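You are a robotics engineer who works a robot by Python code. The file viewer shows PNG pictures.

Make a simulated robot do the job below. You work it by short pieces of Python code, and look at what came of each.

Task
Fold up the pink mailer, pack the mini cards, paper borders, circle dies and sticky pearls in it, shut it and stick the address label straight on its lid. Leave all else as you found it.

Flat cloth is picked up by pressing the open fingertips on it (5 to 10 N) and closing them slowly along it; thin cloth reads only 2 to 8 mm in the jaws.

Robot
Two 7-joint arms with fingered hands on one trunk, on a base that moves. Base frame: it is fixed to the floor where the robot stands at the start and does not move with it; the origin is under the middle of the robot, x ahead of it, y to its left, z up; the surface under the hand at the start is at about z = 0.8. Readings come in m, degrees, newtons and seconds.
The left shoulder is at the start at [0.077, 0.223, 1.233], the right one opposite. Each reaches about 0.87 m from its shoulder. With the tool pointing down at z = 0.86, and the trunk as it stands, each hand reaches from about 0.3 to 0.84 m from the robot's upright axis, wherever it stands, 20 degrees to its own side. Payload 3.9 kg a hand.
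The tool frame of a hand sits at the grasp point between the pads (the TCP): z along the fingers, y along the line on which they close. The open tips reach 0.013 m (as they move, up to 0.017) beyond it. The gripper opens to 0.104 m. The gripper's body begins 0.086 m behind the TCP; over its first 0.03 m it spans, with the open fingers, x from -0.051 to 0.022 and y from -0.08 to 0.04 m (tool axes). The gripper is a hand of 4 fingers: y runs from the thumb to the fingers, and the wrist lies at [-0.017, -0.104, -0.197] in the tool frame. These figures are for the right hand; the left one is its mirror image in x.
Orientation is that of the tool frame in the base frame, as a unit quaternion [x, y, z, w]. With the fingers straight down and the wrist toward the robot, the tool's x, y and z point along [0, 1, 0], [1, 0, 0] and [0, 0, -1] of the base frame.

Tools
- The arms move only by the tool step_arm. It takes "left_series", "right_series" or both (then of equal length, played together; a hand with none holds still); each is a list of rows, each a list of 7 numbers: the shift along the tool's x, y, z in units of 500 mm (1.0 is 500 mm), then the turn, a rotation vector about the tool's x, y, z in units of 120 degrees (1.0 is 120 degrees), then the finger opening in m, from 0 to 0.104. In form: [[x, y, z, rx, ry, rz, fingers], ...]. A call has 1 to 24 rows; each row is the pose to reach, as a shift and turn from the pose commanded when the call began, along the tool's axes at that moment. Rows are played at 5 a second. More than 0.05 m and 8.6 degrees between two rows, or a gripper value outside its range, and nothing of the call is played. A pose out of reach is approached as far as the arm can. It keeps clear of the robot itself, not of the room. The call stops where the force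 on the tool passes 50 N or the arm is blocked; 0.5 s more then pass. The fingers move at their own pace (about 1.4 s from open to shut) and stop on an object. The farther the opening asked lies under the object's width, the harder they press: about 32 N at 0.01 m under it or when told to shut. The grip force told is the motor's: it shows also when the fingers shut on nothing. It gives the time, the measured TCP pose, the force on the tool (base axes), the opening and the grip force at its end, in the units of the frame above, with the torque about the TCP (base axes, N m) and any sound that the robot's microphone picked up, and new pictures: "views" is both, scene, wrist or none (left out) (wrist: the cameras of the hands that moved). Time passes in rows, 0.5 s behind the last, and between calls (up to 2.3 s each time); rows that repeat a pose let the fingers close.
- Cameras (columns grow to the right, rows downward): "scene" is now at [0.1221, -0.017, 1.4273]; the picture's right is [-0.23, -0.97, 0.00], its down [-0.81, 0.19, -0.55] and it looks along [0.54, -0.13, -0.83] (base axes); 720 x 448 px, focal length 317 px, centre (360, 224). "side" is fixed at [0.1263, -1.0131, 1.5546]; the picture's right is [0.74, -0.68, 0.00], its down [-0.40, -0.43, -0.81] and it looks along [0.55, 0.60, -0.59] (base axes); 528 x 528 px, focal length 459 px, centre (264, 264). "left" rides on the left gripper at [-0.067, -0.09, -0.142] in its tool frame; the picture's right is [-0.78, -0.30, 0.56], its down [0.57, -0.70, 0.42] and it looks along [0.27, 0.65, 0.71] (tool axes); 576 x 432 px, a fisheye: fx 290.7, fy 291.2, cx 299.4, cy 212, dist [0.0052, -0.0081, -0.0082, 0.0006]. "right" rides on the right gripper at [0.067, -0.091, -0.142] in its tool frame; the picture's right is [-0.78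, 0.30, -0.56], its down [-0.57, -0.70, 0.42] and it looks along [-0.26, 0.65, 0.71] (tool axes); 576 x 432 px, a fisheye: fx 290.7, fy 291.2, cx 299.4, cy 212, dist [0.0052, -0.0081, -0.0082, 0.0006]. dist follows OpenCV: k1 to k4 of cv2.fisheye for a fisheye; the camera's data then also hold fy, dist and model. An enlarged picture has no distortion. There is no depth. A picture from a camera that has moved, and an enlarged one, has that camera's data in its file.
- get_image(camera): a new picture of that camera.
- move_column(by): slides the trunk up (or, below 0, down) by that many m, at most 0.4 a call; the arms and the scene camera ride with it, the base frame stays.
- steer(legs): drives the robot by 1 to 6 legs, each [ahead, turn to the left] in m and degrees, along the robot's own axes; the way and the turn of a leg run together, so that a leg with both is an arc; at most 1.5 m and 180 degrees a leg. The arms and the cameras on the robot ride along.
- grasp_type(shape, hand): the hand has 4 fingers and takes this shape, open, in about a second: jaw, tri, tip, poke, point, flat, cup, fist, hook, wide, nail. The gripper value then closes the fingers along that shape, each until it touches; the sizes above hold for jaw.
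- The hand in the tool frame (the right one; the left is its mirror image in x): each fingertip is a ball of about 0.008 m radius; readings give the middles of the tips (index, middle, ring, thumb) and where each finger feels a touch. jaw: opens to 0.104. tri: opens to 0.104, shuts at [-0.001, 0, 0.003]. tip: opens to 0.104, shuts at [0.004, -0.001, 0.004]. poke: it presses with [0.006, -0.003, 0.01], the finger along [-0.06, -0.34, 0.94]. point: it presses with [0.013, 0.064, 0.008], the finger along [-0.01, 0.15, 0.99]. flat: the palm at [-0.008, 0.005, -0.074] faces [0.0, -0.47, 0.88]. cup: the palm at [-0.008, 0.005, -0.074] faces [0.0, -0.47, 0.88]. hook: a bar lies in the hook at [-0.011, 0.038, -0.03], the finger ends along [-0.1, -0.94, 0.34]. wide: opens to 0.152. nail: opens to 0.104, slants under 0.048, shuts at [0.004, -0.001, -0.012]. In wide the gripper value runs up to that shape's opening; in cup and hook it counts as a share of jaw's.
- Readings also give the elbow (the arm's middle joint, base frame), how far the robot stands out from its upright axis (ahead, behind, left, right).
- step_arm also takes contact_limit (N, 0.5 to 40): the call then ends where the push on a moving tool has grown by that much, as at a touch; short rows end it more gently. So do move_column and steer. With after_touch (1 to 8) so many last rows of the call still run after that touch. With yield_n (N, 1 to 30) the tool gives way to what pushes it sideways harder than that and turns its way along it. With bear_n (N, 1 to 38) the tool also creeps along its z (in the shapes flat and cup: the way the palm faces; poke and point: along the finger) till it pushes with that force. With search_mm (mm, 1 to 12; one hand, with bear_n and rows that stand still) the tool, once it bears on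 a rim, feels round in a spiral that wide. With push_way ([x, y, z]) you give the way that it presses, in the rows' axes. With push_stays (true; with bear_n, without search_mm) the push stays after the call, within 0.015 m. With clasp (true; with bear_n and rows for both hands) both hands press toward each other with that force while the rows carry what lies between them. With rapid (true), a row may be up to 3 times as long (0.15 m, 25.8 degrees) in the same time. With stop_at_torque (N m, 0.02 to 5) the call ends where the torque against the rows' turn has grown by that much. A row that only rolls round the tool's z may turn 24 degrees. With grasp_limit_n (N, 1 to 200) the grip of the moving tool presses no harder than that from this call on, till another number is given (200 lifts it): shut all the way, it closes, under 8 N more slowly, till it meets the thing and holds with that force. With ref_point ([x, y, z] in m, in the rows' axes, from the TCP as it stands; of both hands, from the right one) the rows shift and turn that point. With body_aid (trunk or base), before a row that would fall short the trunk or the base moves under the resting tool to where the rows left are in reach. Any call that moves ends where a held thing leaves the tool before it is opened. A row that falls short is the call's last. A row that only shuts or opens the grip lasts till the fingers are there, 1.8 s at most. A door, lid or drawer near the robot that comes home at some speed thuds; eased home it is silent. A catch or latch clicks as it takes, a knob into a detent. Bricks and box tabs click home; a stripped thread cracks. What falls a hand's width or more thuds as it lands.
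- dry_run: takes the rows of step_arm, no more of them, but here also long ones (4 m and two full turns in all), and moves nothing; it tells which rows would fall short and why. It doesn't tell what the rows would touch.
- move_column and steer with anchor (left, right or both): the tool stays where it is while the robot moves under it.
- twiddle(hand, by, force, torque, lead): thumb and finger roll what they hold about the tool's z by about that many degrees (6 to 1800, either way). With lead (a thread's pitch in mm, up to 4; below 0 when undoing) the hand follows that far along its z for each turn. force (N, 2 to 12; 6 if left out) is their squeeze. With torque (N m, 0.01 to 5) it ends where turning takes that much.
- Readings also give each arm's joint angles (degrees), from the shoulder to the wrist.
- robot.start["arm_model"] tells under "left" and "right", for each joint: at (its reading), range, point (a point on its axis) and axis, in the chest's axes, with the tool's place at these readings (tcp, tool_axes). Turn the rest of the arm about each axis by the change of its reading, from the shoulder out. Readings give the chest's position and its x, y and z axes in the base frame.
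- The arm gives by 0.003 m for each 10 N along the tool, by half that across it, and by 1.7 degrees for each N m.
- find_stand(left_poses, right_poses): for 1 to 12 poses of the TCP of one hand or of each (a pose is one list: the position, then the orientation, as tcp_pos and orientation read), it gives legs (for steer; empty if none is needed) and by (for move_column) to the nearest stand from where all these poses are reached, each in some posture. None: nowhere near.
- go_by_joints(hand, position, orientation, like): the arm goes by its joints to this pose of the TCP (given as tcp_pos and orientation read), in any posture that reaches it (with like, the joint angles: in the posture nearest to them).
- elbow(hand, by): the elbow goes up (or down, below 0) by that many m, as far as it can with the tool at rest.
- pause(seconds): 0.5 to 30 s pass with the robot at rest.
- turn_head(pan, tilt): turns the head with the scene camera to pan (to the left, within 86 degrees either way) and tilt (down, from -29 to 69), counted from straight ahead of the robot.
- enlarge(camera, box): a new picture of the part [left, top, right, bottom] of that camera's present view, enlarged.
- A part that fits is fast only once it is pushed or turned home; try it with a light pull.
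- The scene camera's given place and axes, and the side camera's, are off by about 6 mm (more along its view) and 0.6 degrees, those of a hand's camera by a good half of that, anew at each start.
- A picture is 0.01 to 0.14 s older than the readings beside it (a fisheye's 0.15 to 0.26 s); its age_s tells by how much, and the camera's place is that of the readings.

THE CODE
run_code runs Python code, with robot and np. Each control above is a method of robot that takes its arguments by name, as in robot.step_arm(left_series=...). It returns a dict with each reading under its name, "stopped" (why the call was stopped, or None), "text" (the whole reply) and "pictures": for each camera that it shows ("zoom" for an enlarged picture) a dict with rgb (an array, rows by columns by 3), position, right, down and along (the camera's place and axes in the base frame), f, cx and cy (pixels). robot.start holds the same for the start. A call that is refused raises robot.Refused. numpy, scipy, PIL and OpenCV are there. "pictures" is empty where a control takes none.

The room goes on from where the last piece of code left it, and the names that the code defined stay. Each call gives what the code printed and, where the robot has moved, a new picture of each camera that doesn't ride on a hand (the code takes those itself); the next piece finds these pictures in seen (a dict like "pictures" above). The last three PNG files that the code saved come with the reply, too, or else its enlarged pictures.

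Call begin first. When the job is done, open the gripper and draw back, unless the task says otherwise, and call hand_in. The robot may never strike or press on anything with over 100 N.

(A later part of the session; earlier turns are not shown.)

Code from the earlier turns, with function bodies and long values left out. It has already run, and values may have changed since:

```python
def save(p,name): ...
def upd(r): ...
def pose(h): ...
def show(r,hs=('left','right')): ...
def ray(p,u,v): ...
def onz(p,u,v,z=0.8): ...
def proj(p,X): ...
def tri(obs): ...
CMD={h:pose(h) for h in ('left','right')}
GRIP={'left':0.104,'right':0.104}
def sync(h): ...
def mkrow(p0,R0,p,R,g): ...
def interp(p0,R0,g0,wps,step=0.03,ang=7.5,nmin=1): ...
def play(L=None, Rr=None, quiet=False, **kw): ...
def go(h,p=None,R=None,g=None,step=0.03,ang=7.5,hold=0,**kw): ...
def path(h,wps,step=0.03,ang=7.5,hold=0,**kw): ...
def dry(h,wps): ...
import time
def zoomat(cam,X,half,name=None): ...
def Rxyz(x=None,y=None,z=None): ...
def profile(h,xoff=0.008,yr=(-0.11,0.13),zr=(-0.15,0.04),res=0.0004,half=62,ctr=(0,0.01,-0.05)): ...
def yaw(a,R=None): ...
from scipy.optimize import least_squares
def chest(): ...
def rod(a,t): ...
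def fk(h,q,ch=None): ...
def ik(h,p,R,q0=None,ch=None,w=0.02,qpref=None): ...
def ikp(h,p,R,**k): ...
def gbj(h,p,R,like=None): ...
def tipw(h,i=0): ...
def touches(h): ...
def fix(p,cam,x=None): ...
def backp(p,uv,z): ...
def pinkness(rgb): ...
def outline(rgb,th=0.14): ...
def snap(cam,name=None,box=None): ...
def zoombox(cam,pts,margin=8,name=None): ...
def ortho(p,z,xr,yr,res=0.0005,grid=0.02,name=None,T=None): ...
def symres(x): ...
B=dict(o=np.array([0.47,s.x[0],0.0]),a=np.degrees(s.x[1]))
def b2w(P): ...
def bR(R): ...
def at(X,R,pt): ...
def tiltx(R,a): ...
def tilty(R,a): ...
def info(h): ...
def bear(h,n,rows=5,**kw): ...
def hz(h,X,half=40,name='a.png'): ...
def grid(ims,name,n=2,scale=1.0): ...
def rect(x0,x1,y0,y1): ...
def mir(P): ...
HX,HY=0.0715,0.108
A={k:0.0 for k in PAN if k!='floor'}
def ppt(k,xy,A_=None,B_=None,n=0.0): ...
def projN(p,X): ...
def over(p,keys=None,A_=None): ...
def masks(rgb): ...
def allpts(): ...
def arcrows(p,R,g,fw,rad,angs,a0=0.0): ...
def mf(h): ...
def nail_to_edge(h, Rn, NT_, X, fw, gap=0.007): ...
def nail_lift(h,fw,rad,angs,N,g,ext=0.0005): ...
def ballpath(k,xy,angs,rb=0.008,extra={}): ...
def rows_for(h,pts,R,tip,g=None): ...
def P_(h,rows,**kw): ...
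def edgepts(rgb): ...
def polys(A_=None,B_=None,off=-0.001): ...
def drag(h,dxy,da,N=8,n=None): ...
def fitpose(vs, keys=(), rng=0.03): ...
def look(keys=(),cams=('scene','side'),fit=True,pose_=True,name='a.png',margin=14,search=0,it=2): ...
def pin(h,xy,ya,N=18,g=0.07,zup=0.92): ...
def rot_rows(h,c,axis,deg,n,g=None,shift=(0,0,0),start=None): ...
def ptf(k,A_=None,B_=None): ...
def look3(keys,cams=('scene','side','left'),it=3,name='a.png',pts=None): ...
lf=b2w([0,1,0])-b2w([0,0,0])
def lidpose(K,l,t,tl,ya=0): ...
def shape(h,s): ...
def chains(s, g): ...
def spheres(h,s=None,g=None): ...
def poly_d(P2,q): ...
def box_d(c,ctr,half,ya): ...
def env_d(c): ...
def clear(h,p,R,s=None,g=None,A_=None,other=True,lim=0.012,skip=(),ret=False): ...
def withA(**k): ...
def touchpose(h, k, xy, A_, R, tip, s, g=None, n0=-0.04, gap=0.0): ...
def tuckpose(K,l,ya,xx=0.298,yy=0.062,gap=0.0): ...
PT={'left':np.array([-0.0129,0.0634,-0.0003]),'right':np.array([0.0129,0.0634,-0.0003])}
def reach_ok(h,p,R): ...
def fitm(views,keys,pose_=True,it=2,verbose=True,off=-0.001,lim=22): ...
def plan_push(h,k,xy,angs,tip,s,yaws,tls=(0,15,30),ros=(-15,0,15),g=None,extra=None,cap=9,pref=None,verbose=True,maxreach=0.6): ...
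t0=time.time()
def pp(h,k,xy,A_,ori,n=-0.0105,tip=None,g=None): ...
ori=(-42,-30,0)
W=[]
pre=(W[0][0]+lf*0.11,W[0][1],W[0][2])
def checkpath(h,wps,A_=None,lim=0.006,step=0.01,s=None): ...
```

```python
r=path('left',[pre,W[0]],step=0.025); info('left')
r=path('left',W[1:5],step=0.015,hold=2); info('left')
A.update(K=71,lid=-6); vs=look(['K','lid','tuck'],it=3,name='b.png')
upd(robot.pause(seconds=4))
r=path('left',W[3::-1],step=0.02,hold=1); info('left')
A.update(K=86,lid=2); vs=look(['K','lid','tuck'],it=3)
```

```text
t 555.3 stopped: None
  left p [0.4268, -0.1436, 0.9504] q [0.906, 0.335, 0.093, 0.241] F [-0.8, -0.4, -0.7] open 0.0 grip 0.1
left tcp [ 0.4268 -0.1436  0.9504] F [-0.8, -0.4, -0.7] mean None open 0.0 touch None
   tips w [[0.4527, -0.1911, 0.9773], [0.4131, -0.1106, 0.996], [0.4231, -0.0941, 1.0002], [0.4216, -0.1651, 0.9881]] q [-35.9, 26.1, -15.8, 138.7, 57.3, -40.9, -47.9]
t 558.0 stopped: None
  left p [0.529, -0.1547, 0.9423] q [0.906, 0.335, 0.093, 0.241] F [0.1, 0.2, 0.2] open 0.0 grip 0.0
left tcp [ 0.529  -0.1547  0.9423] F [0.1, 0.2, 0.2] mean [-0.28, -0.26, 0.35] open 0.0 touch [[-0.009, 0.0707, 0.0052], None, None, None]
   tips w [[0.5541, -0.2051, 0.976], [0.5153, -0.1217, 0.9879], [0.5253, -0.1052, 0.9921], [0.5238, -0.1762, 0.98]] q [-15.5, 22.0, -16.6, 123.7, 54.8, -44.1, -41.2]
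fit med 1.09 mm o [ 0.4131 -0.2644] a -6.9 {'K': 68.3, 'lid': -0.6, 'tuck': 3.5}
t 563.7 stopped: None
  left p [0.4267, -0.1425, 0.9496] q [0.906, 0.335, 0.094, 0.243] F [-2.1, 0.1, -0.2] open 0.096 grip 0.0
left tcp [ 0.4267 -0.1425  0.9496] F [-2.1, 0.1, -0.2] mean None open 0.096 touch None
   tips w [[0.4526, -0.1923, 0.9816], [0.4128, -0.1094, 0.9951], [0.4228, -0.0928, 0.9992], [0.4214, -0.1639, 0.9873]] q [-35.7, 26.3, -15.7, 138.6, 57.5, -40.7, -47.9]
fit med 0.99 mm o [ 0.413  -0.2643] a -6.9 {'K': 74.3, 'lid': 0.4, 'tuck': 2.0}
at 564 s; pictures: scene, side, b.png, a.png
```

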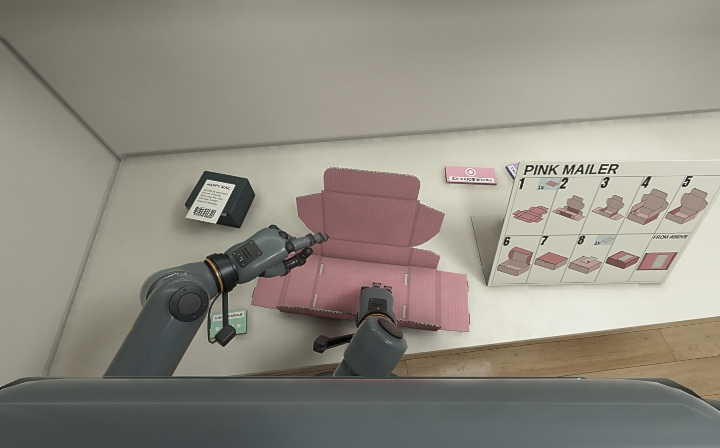

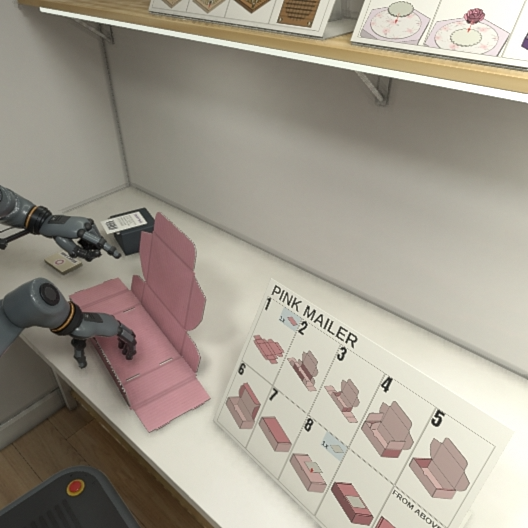

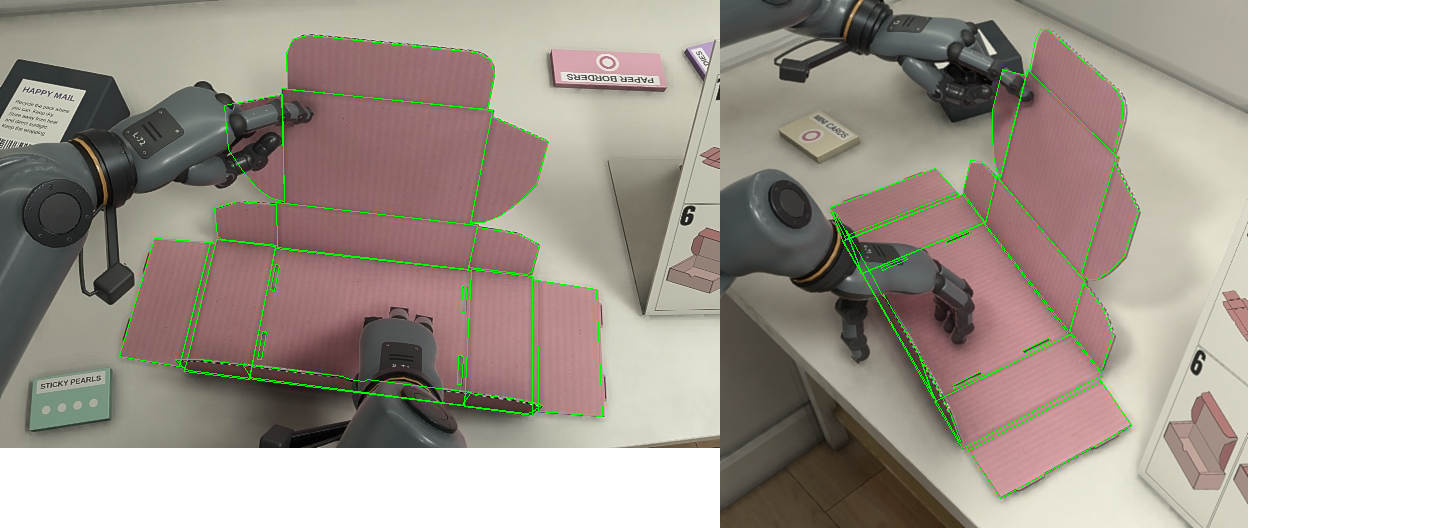

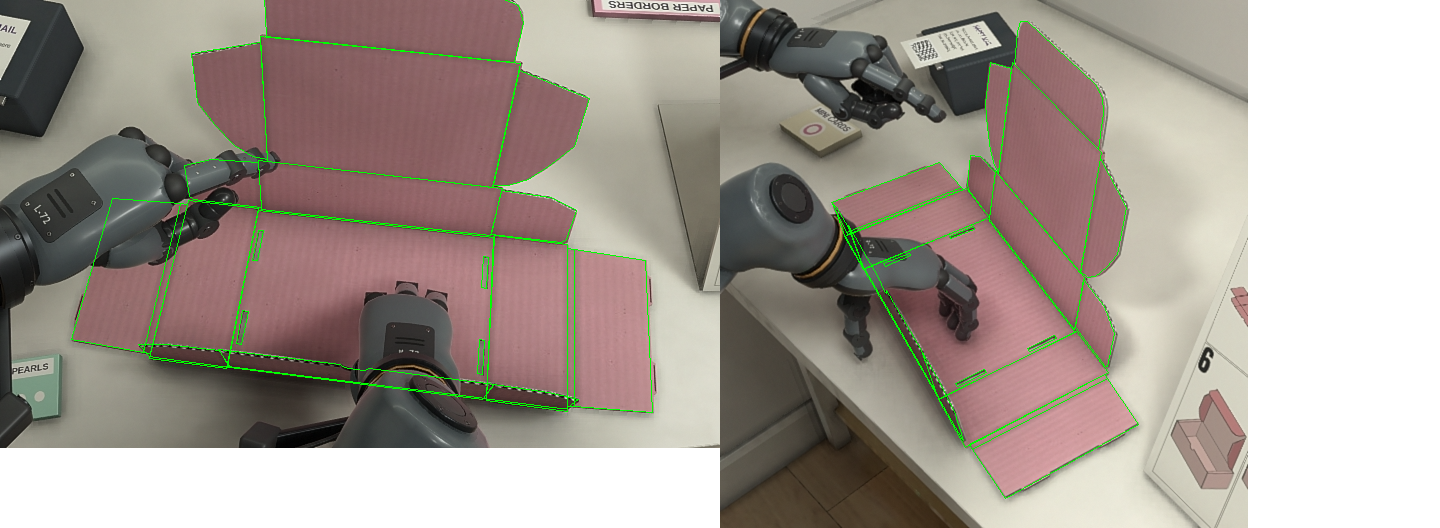

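```python
def earpath(h,k,angs,orif,r=0.05,hgt=0.04,Aex=None):
    sx=-1 if k[1]=='F' else 1; sy=1 if k[2]=='L' else -1; W=[]
    for a in angs:
        A_=withA(**{k:a}); 
        if Aex: A_.update(Aex(a))
        w=pp(h,k,(sx*(HX+hgt),sy*(0.105+r)),A_,orif(a)); W.append(w)
        c=clear(h,*w[:2],A_=A_,lim=0.012)
        if any(kk!=k or v[0]<-2 for kk,v in c.items()): print(a,c)
    return W
of=lambda a:(-85+max(0,a)*0.13,5,8-max(0,a)*0.1)
WF=earpath('left','eFL',[-16,0,15,30,45,60,75,90,100,108,113],of)
up6=np.array([0,0,0.07])
pre=(WF[0][0]+up6,WF[0][1],WF[0][2]); pre0=(CMD['left'][0]+lf*0.1,CMD['left'][1],GRIP['left'])
print(checkpath('left',[pre0,pre,WF[0]])); print(dry('left',[pre0,pre]+WF)); q=ikp('left',*pre[:2]); q=ikp('left',*WF[0][:2])
```

```text
30 {'eFL': (-2.2, 'i2')}
45 {'eFL': (-3.3, 'i2')}
60 {'eFL': (-4.0, 'i2')}
75 {'eFL': (-4.2, 'i2')}
90 {'eFL': (-3.8, 'i2')}
100 {'eFL': (-3.3, 'i2')}
108 {'eFL': (-2.7, 'i2')}
113 {'eFL': (-2.3, 'i2')}
{}
every row is in reach
left fingertips at the last pose, as now bent (base frame): [[0.401, -0.164, 0.844], [0.413, -0.095, 0.904], [0.432, -0.089, 0.91], [0.391, -0.135, 0.873]]
left q [-27.  69. -17. 143.  65. -55. -56.] err 0.000 0.0 margin 1 elbow [0.06  0.235 1.219] wrist [0.342 0.046 1.124]
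left q [-23.  61. -27. 133.  59. -52. -62.] err 0.000 0.0 margin 11 elbow [0.06  0.216 1.179] wrist [0.342 0.046 1.054]
at 564 s; pictures: scene, side
```

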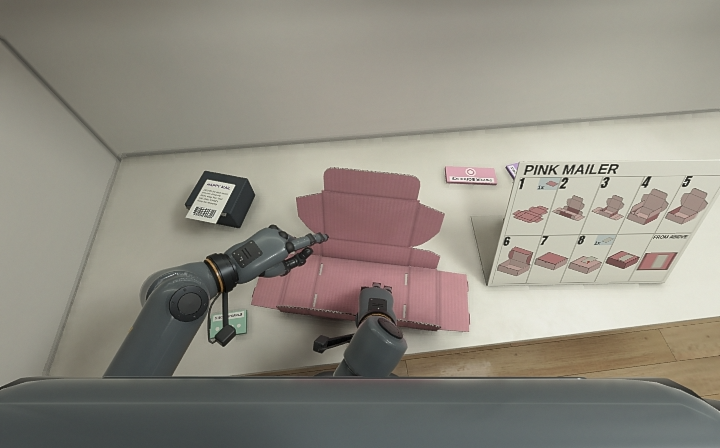

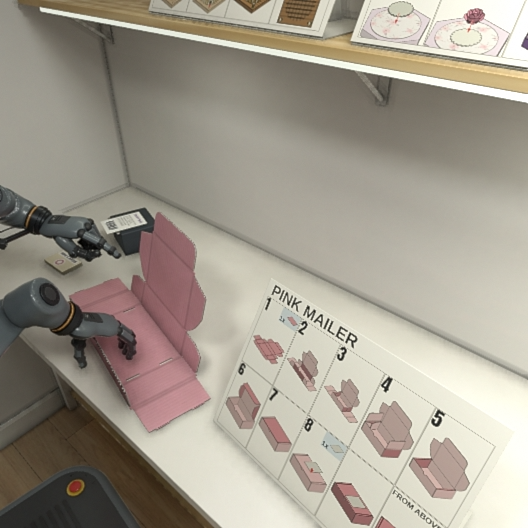

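```python
go('left',CMD['left'][0]+lf*0.1+[0.03,0,0],quiet=True)
r=upd(robot.steer(legs=[[-0.05,0]],anchor='right')); print(r['stopped'],r['robot x, y, heading']); sync('left'); sync('right')
r=bear('right',14,rows=6,push_stays=True,quiet=True); info('right')
vs=look(['F','K','lid'],name=None)
fw=b2w([1,0,0])-b2w([0,0,0]); lf=b2w([0,1,0])-b2w([0,0,0])
of=lambda a:(-85+max(0,a)*0.13,-6,6-max(0,a)*0.08)
WF=earpath('left','eFL',[-16,0,15,30,45,60,75,90,100,108,112],of)
pre=(WF[0][0]+up6,WF[0][1],WF[0][2])
print(checkpath('left',[pre,WF[0]])); print(dry('left',[pre]+WF))
r=path('left',[pre,WF[0]],step=0.02); 
r=path('left',WF[1:],step=0.008,hold=2); info('left')
A['eFL']=112; vs=look(['F','eFL'],cams=('scene','side','right'),it=2)
```

```text
None [0.0105, -0.2485, -0.0]
right tcp [ 0.3433 -0.2788  0.8193] F [-0.5, 0.8, 14.8] mean [-0.97, 0.18, 14.81] open 0.0713 touch [[0.015, 0.0462, 0.0119], [-0.0103, 0.044, 0.0131], None, None]
   tips w [[0.3866, -0.2725, 0.8118], [0.3853, -0.2949, 0.811], [0.3828, -0.3162, 0.8148], [0.2994, -0.2736, 0.8199]] q [-23.6, 8.2, -50.9, 107.2, -38.1, -66.5, 57.1]
fit med 1.07 mm o [ 0.4129 -0.2642] a -6.9 {'F': 88.2, 'K': 74.2, 'lid': 0.5}
{}
every row is in reach
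left fingertips at the last pose, as now bent (base frame): [[0.402, -0.166, 0.845], [0.411, -0.087, 0.892], [0.429, -0.079, 0.897], [0.39, -0.132, 0.868]]
t 571.6 stopped: None
  left p [0.3485, -0.0422, 0.8377] q [0.997, -0.014, 0.051, 0.054] F [0.2, 0.8, 0.1] open 0.096 grip 0.1
t 576.1 stopped: None
  left p [0.4001, -0.1023, 0.838] q [0.992, 0.108, -0.019, 0.057] F [-0.7, 0.7, -0.6] open 0.096 grip 0.1
left tcp [ 0.4001 -0.1023  0.838 ] F [-0.7, 0.7, -0.6] mean [0.17, 1.28, 0.23] open 0.096 touch [[-0.018, 0.067, 0.0057], None, None, None]
   tips w [[0.4013, -0.1654, 0.8449], [0.4112, -0.0868, 0.8927], [0.4286, -0.079, 0.8979], [0.39, -0.1322, 0.8683]] q [-6.0, 39.6, -25.1, 113.3, 68.1, -61.9, -54.6]
fit med 1.19 mm o [ 0.4135 -0.2635] a -7.0 {'F': 88.9, 'eFL': 114.7}
at 576 s; pictures: scene, side, a.png
```

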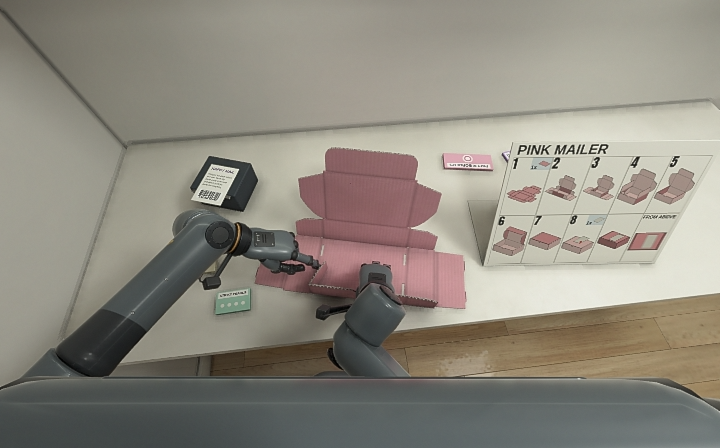

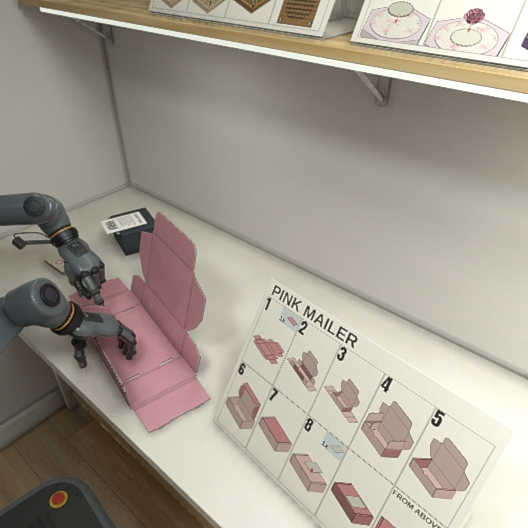

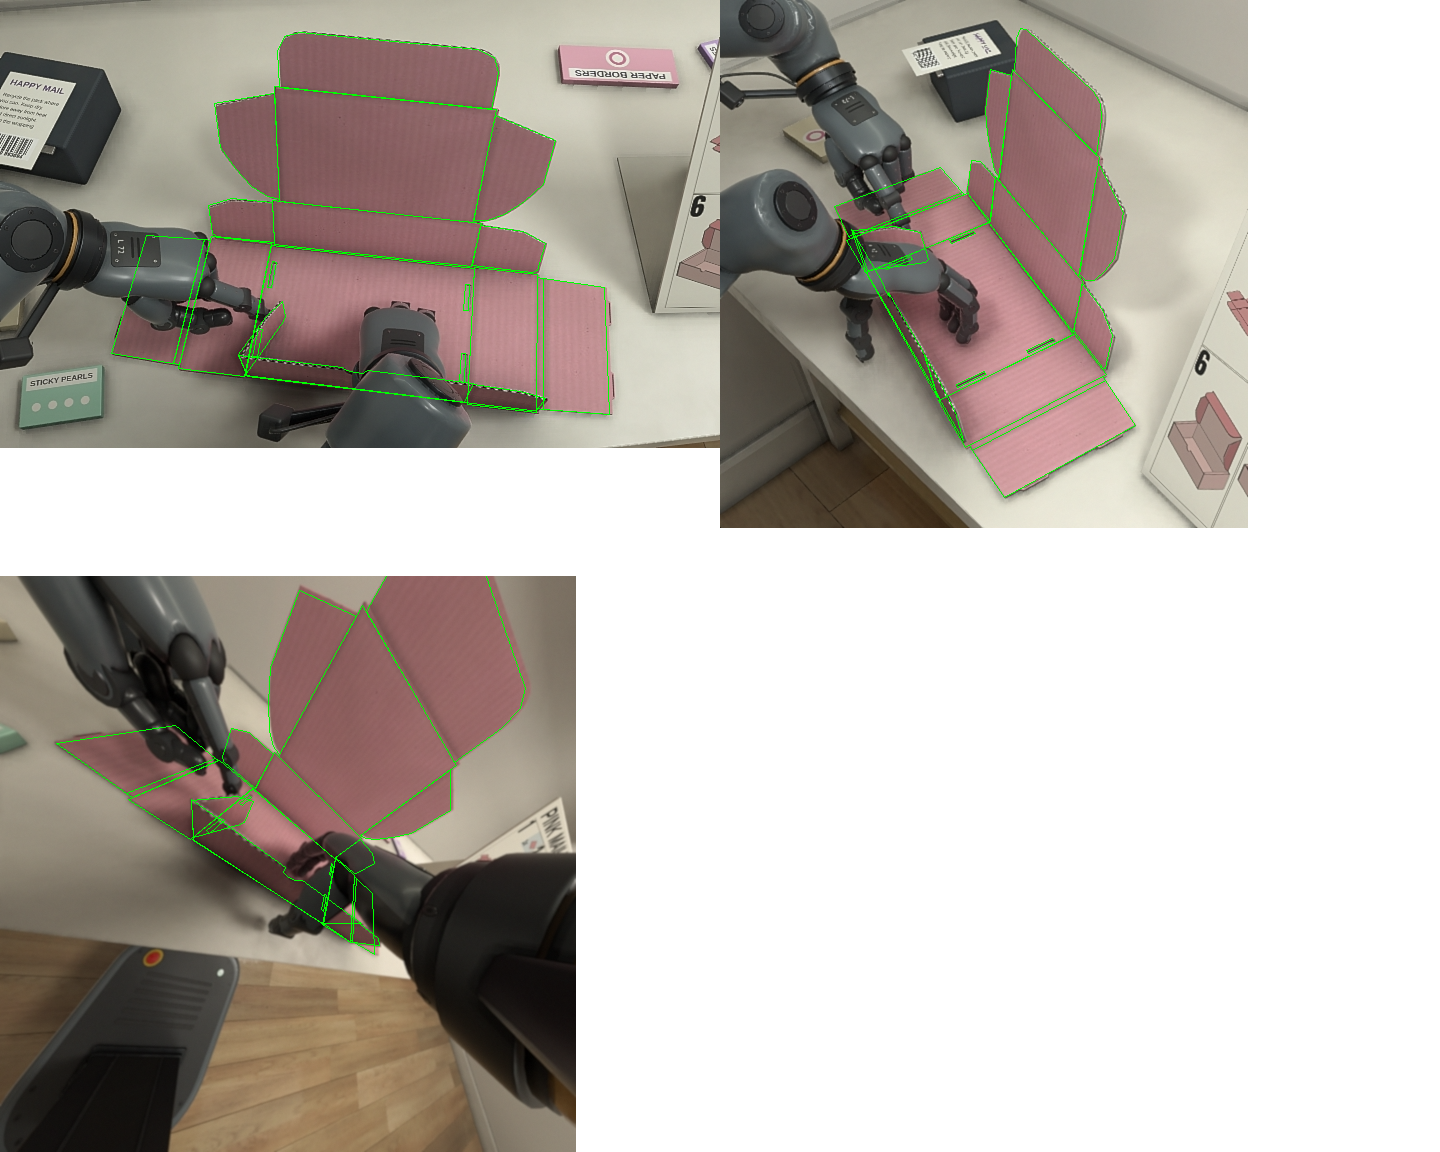

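```python
upd(robot.pause(seconds=5))
r=path('left',WF[-3:3:-1],step=0.012,quiet=True)
p,R=CMD['left']; go('left',p+lf*0.04+[0,0,0.06],quiet=True)
A['eFL']=88; vs=look(['F','eFL','K'],cams=('scene','side','left'),it=3)
ok_=lambda a:(-65-max(0,a)*0.1,-6,-10+max(0,a)*0.12)
Kx=lambda a:{'K':float(np.interp(a,[-16,0,25,90],[74,76,88,86]))}
WK=earpath('left','eKL',[-18,0,15,30,45,60,75,90,100,108,112],ok_,r=0.052,Aex=Kx)
```

```text
fit med 1.22 mm o [ 0.4136 -0.2636] a -7.0 {'F': 85.8, 'eFL': 85.8, 'K': 74.2}
-18 {'eKL': (-3.3, 'i2')}
0 {'eKL': (-2.4, 'i2')}
at 584 s; pictures: scene, side, a.png
```

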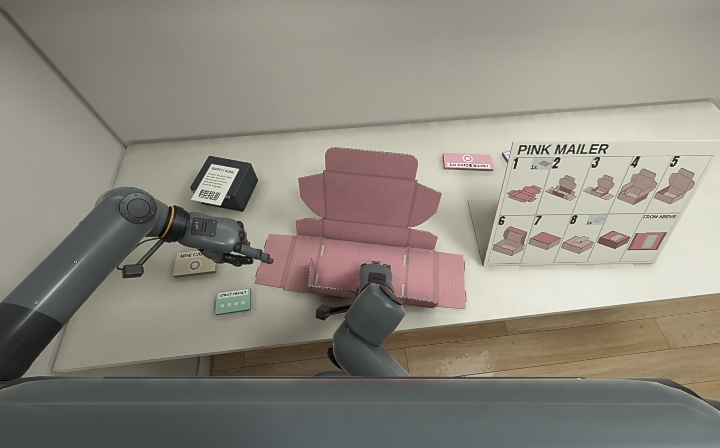

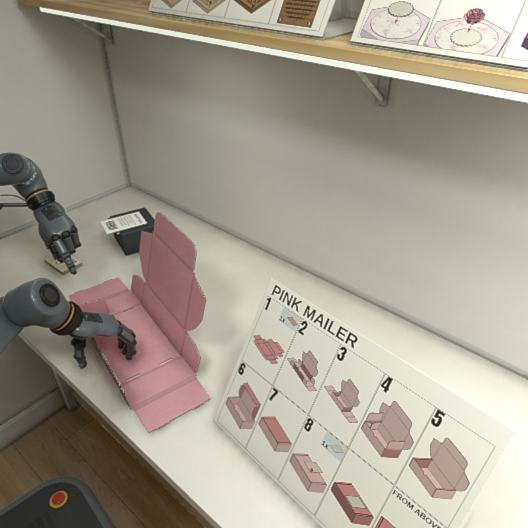

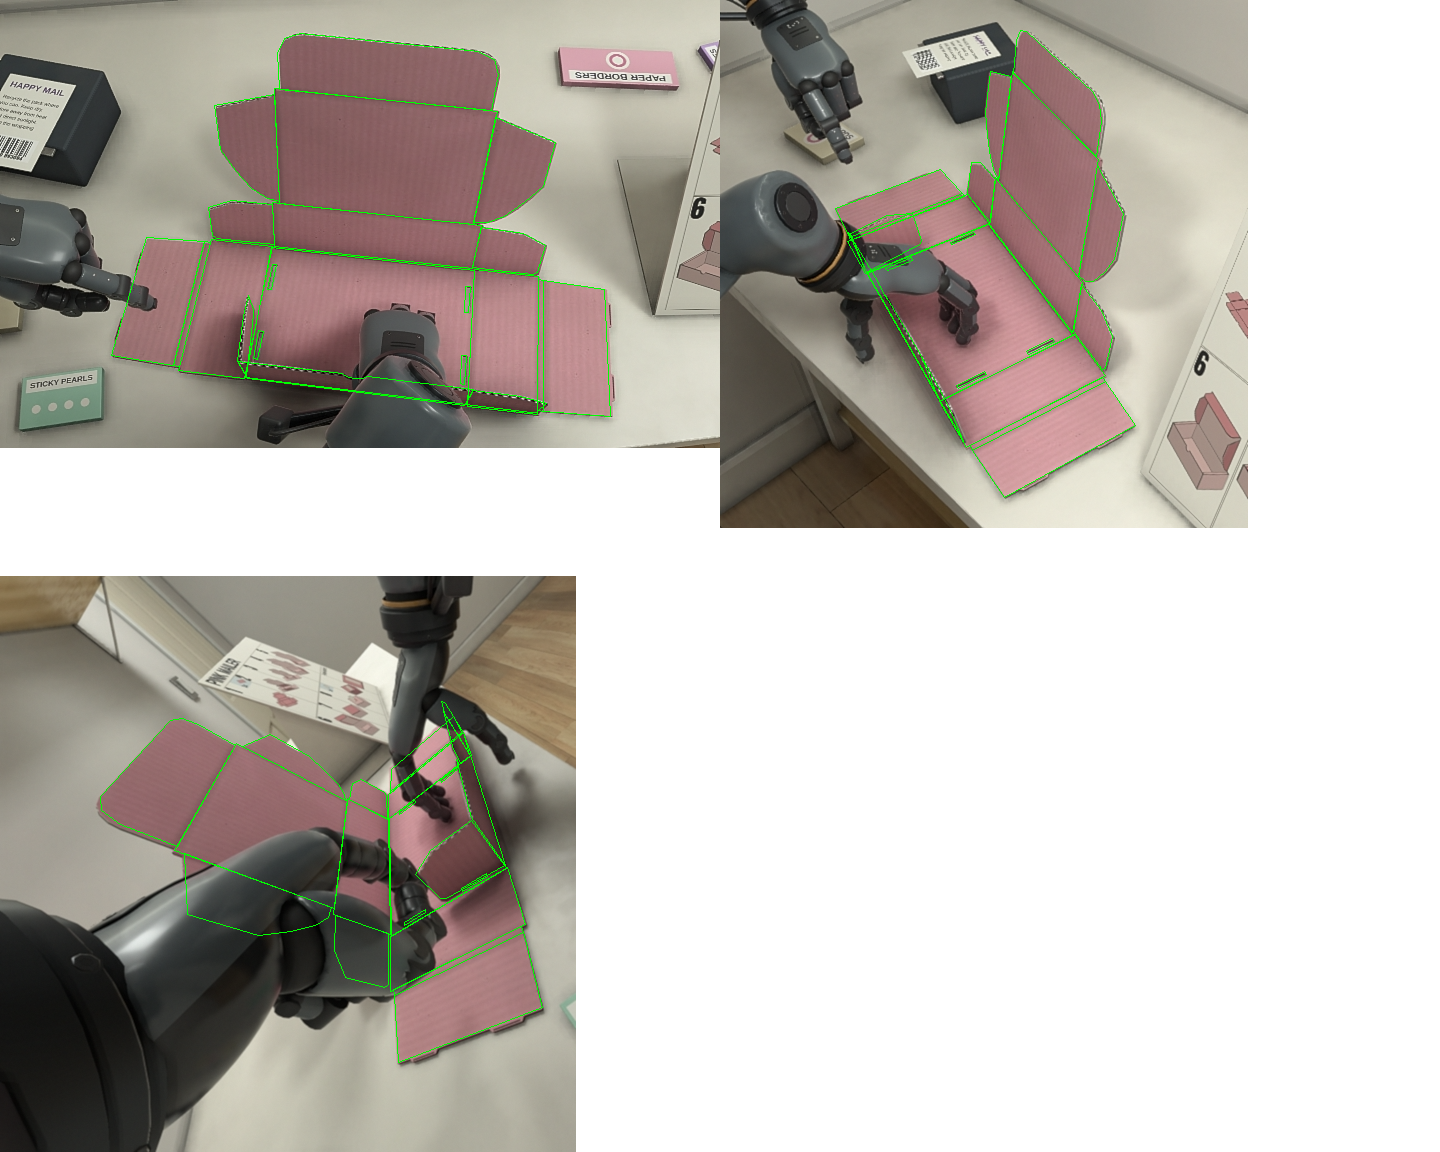

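```python
pre=(WK[0][0]+lf*0.045,WK[0][1],WK[0][2]); pre2=(pre[0]+[0,0,0.05],pre[1],pre[2])
print(checkpath('left',[pre2,pre,WK[0]],lim=0.012)); print(dry('left',[pre2,pre]+WK))
r=path('left',[pre2,pre,WK[0]],step=0.02,quiet=True); info('left')
r=path('left',WK[1:5],step=0.008,hold=1,quiet=True); info('left')
A.update(eKL=45,K=88); vs=look(['K','lid','eKL'],cams=('scene','side','right'),it=3)
```

```text
{'eKL': (5.8, 'ttip')}
every row is in reach
left fingertips at the last pose, as now bent (base frame): [[0.447, -0.171, 0.847], [0.458, -0.094, 0.896], [0.476, -0.088, 0.903], [0.436, -0.137, 0.869]]
left tcp [ 0.5301 -0.0639  0.8261] F [-0.2, 0.3, 0.4] mean None open 0.096 touch None
   tips w [[0.537, -0.1265, 0.8342], [0.5464, -0.0459, 0.8787], [0.5637, -0.0367, 0.8816], [0.5261, -0.0935, 0.858]] q [19.2, 33.6, -24.2, 78.5, 80.9, -69.2, -60.8]
left tcp [ 0.4733 -0.0559  0.8367] F [1.0, -1.0, 0.1] mean None open 0.096 touch [[-0.0194, 0.067, 0.0027], None, None, None]
   tips w [[0.4748, -0.1206, 0.8442], [0.486, -0.0399, 0.8909], [0.5035, -0.0319, 0.8955], [0.4646, -0.0857, 0.8674]] q [6.3, 39.5, -22.4, 97.2, 78.2, -66.7, -60.8]
fit med 1.24 mm o [ 0.4139 -0.2632] a -7.1 {'K': 92.5, 'lid': 0.4, 'eKL': 41.2}
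at 589 s; pictures: scene, side, a.png
```

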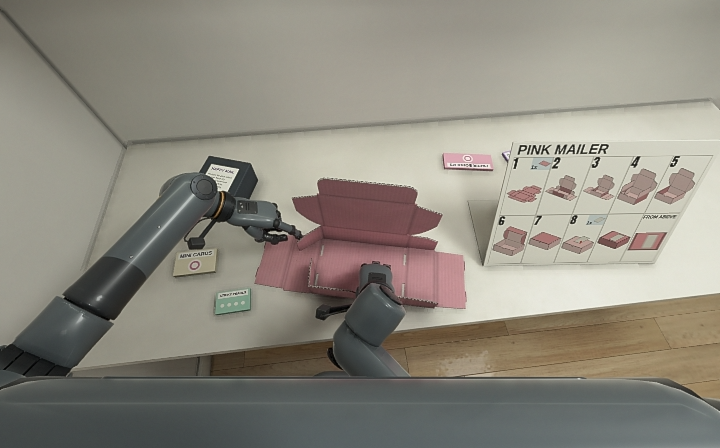

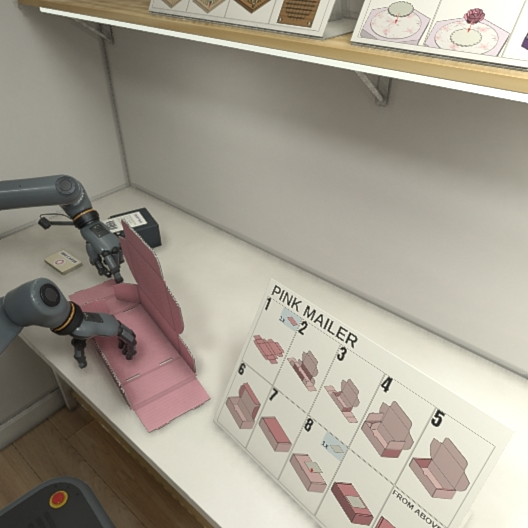

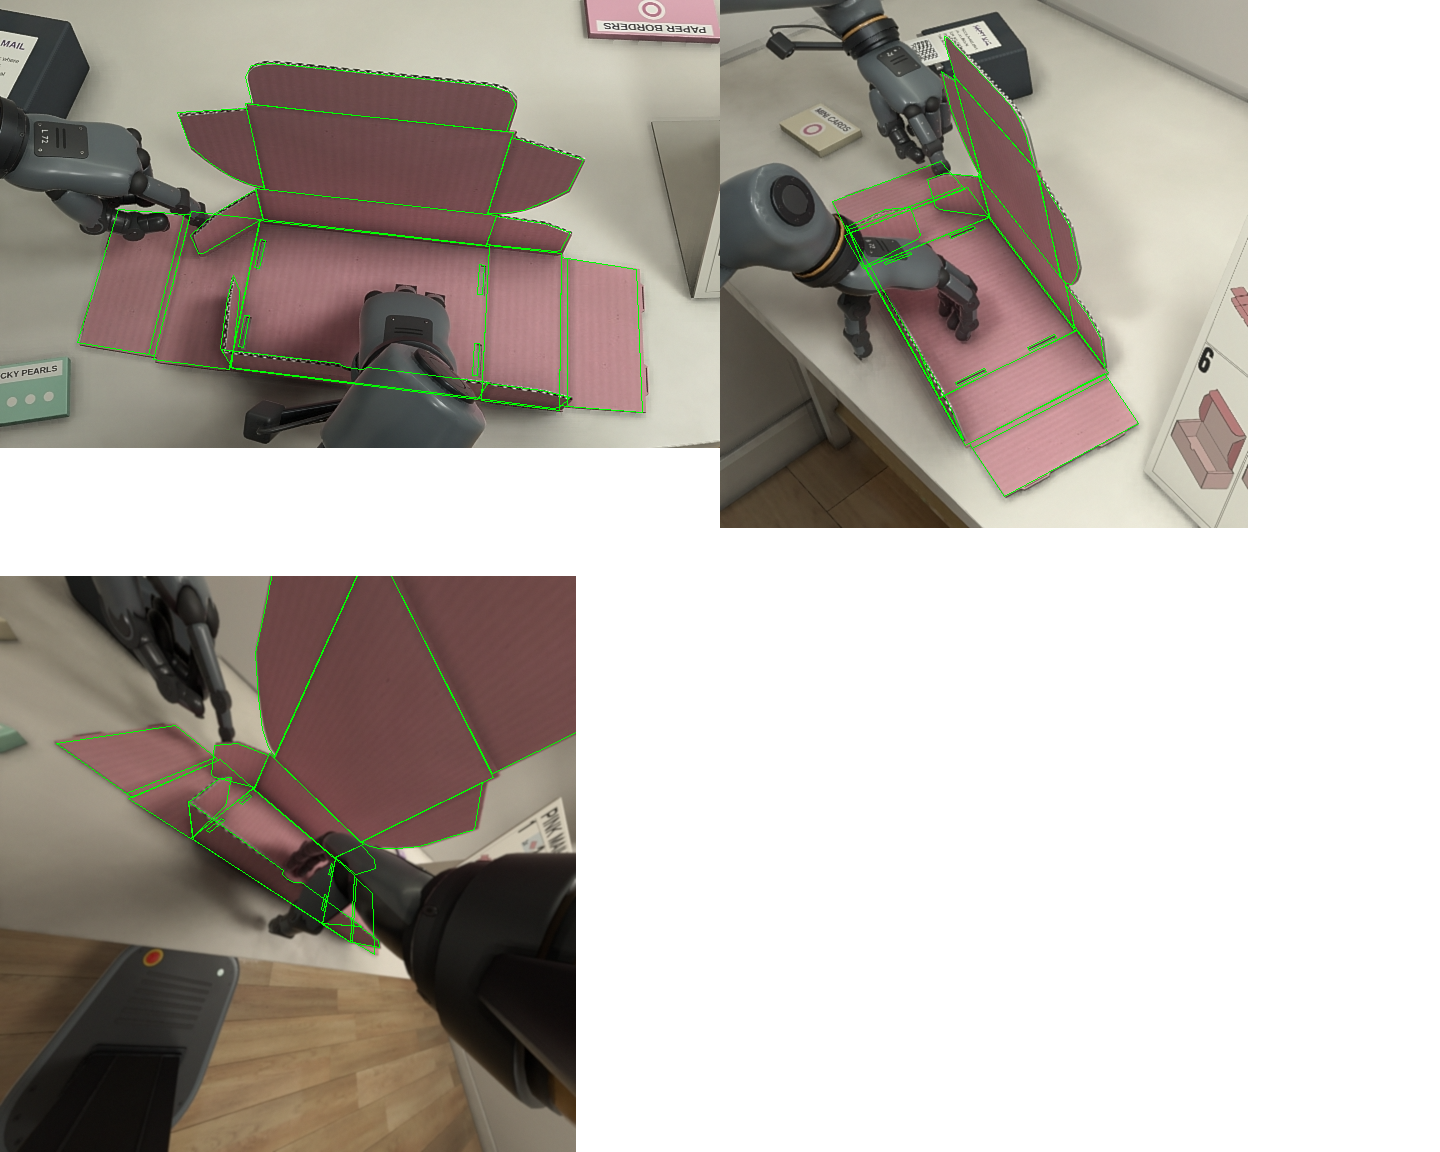

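```python
ok_=lambda a:(-69+max(0,a-45)*0.08,-6,-5)
WK=earpath('left','eKL',[52,64,76,88,100,108,113],ok_,r=0.052,Aex=lambda a:{'K':91})
r=path('left',WK,step=0.008,hold=2,quiet=True); info('left')
A.update(eKL=114,K=91); vs=look(['K','lid','eKL'],cams=('scene','side','right'),it=3,name='b.png')
upd(robot.pause(seconds=5))
r=path('left',WK[-3::-1],step=0.012,quiet=True)
p,R=CMD['left']; go('left',p+lf*0.05+[0,0,0.04],quiet=True)
A['eKL']=87; vs=look(['F','eFL','K','lid','eKL'],cams=('scene','side','left'),it=3)
```

```text
113 {'eFL': (9.1, 'ttip'), 'eKL': (-0.9, 'i2')}
left tcp [ 0.4366 -0.1084  0.8356] F [-0.5, 0.5, 1.1] mean [-0.28, 0.2, 0.74] open 0.0 touch [[-0.0167, 0.0703, 0.0028], None, None, None]
   tips w [[0.4446, -0.1726, 0.8432], [0.4477, -0.0912, 0.8898], [0.4643, -0.0815, 0.8943], [0.4309, -0.1389, 0.8664]] q [-1.0, 37.3, -26.2, 107.9, 66.8, -60.1, -48.1]
fit med 1.17 mm o [ 0.4137 -0.2636] a -7.0 {'K': 89.0, 'lid': 0.4, 'eKL': 112.5}
fit med 1.11 mm o [ 0.4137 -0.2642] a -7.0 {'F': 85.7, 'eFL': 81.4, 'K': 84.0, 'lid': 0.7, 'eKL': 82.2}
at 600 s; pictures: scene, side, b.png, a.png
```

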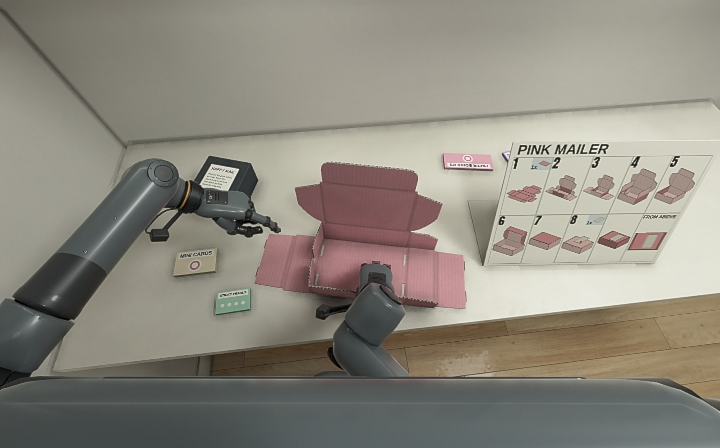

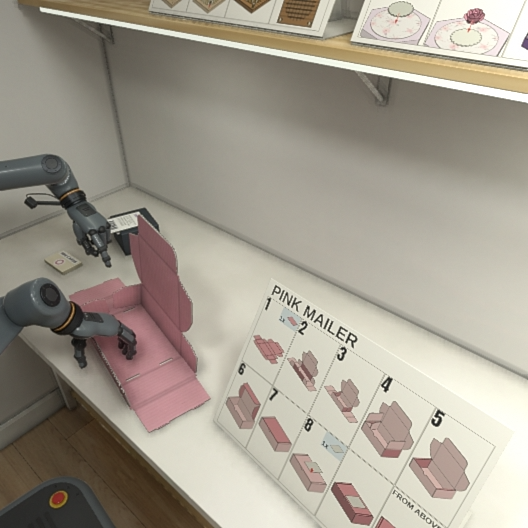

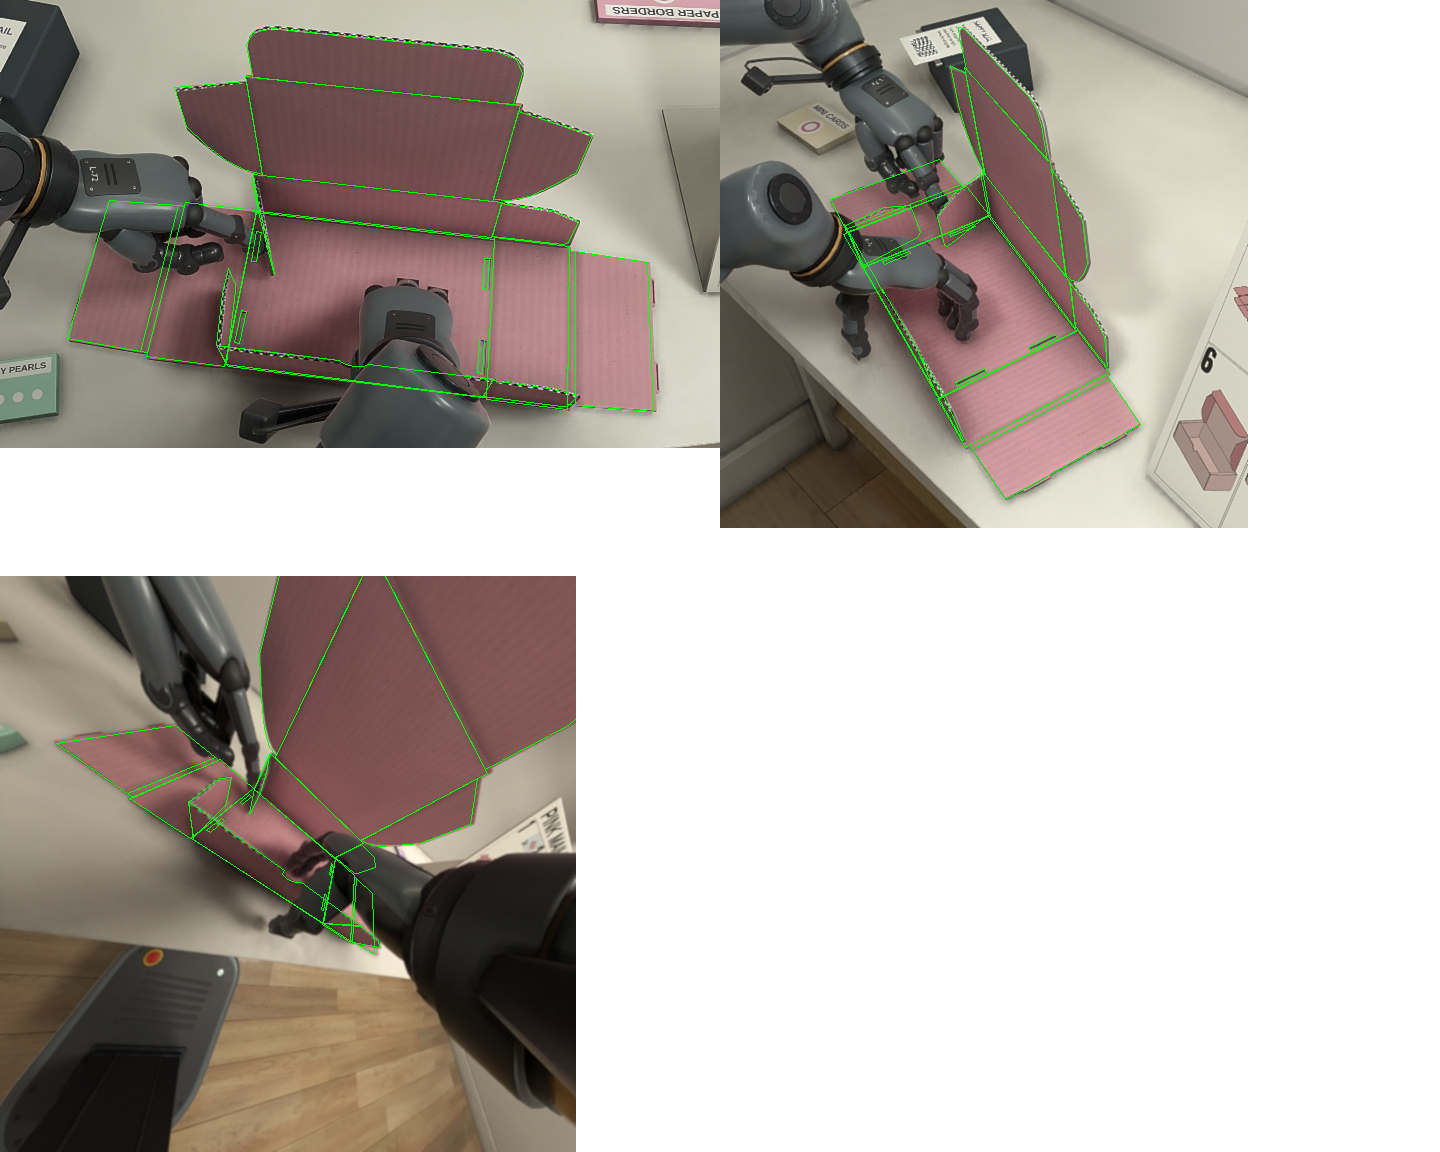

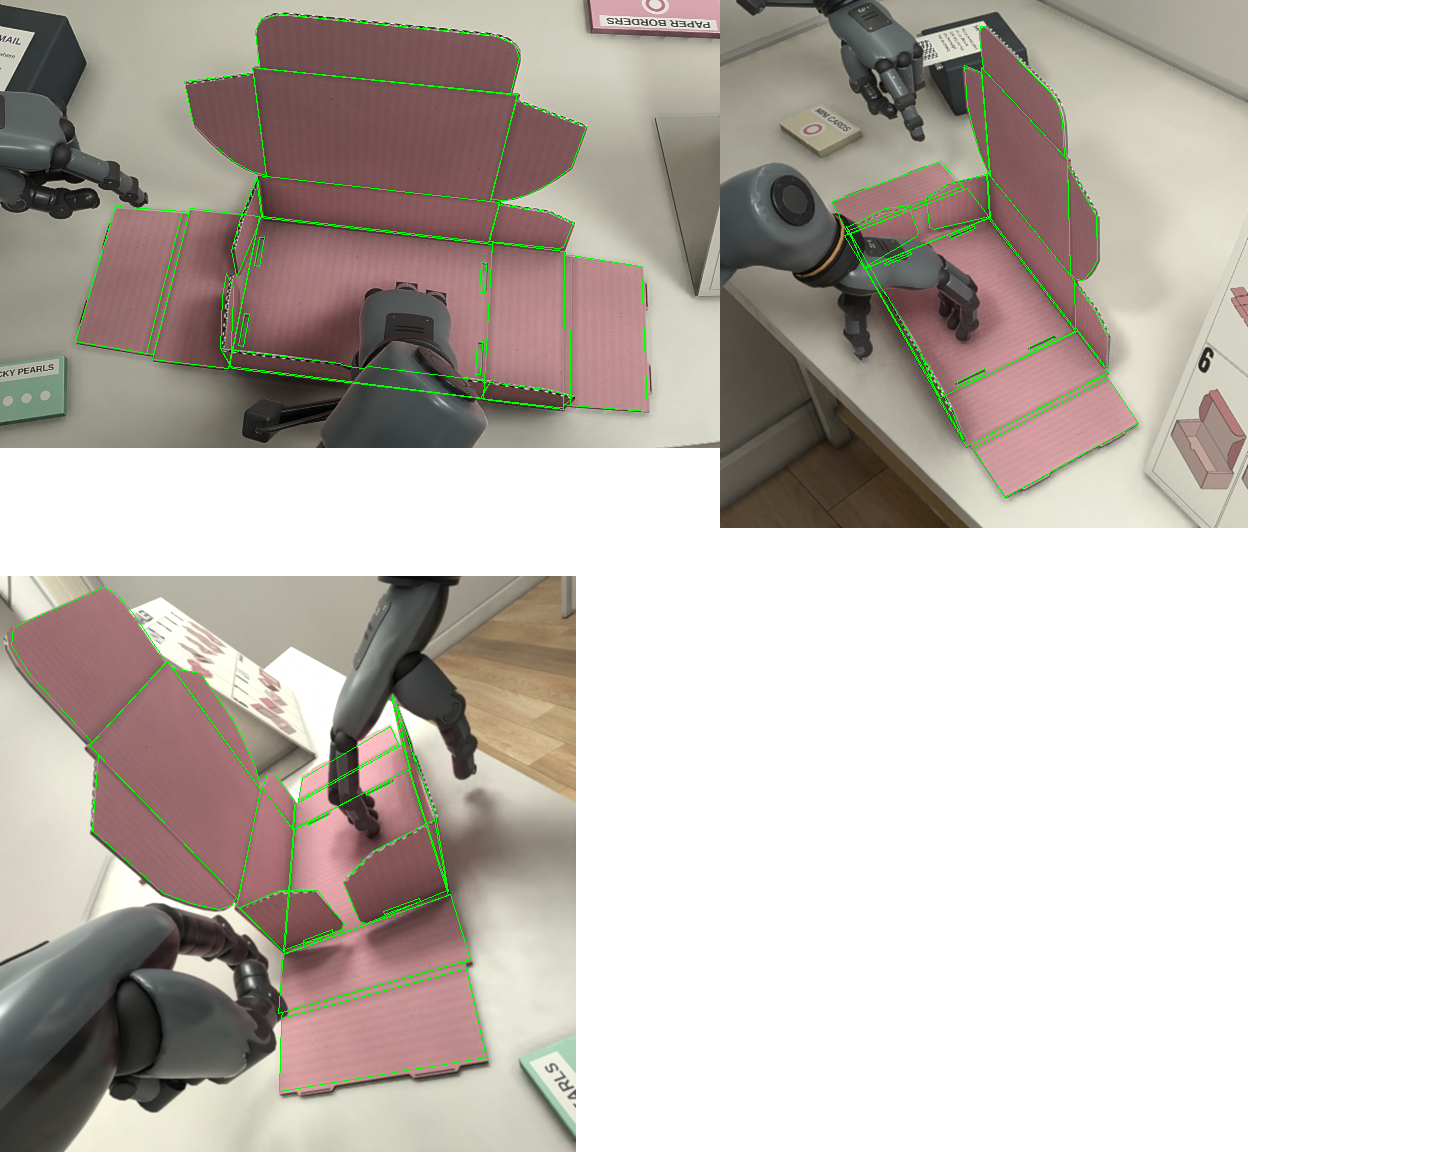

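```python
def refold(h,k,orif,amax,hold,r_=0.05,start=66,Aex=None,lift=0.05):
    W=earpath(h,k,[start,82,95,106,113,amax],orif,r=r_,Aex=Aex)
    out=lf*(1 if k[2]=='L' else -1)
    pre=(W[0][0]+out*0.02+[0,0,lift*0.4],W[0][1],W[0][2])
    print(checkpath(h,[pre,W[0]]))
    path(h,[pre,W[0]],step=0.02,quiet=True); path(h,W[1:],step=0.008,hold=2,quiet=True); print(k,mf(h))
    upd(robot.pause(seconds=hold)); path(h,W[-3::-1]+[pre],step=0.012,quiet=True)
refold('left','eKL',lambda a:(-66,-6,-5),118,5,0.052,Aex=lambda a:{'K':88})
A['eKL']=88
refold('left','eFL',lambda a:(-72,-6,0),115,5,0.05)
p,R=CMD['left']; go('left',p+lf*0.04+[0.02,0,0.05],quiet=True)
A['eFL']=88; vs=look(['F','eFL','K','lid','eKL'],cams=('scene','side','left'),it=3)
```

```text
113 {'eFL': (10.1, 'ttip'), 'eKL': (-0.6, 'itip')}
118 {'eFL': (9.2, 'ttip'), 'eKL': (-0.6, 'i2')}
{}
eKL [-0.05  0.22 -0.42]
{}
eFL [ 0.2   0.32 -0.31]
fit med 1.14 mm o [ 0.4141 -0.2638] a -7.1 {'F': 84.9, 'eFL': 88.3, 'K': 82.9, 'lid': 0.1, 'eKL': 89.3}
at 623 s; pictures: scene, side, a.png
```

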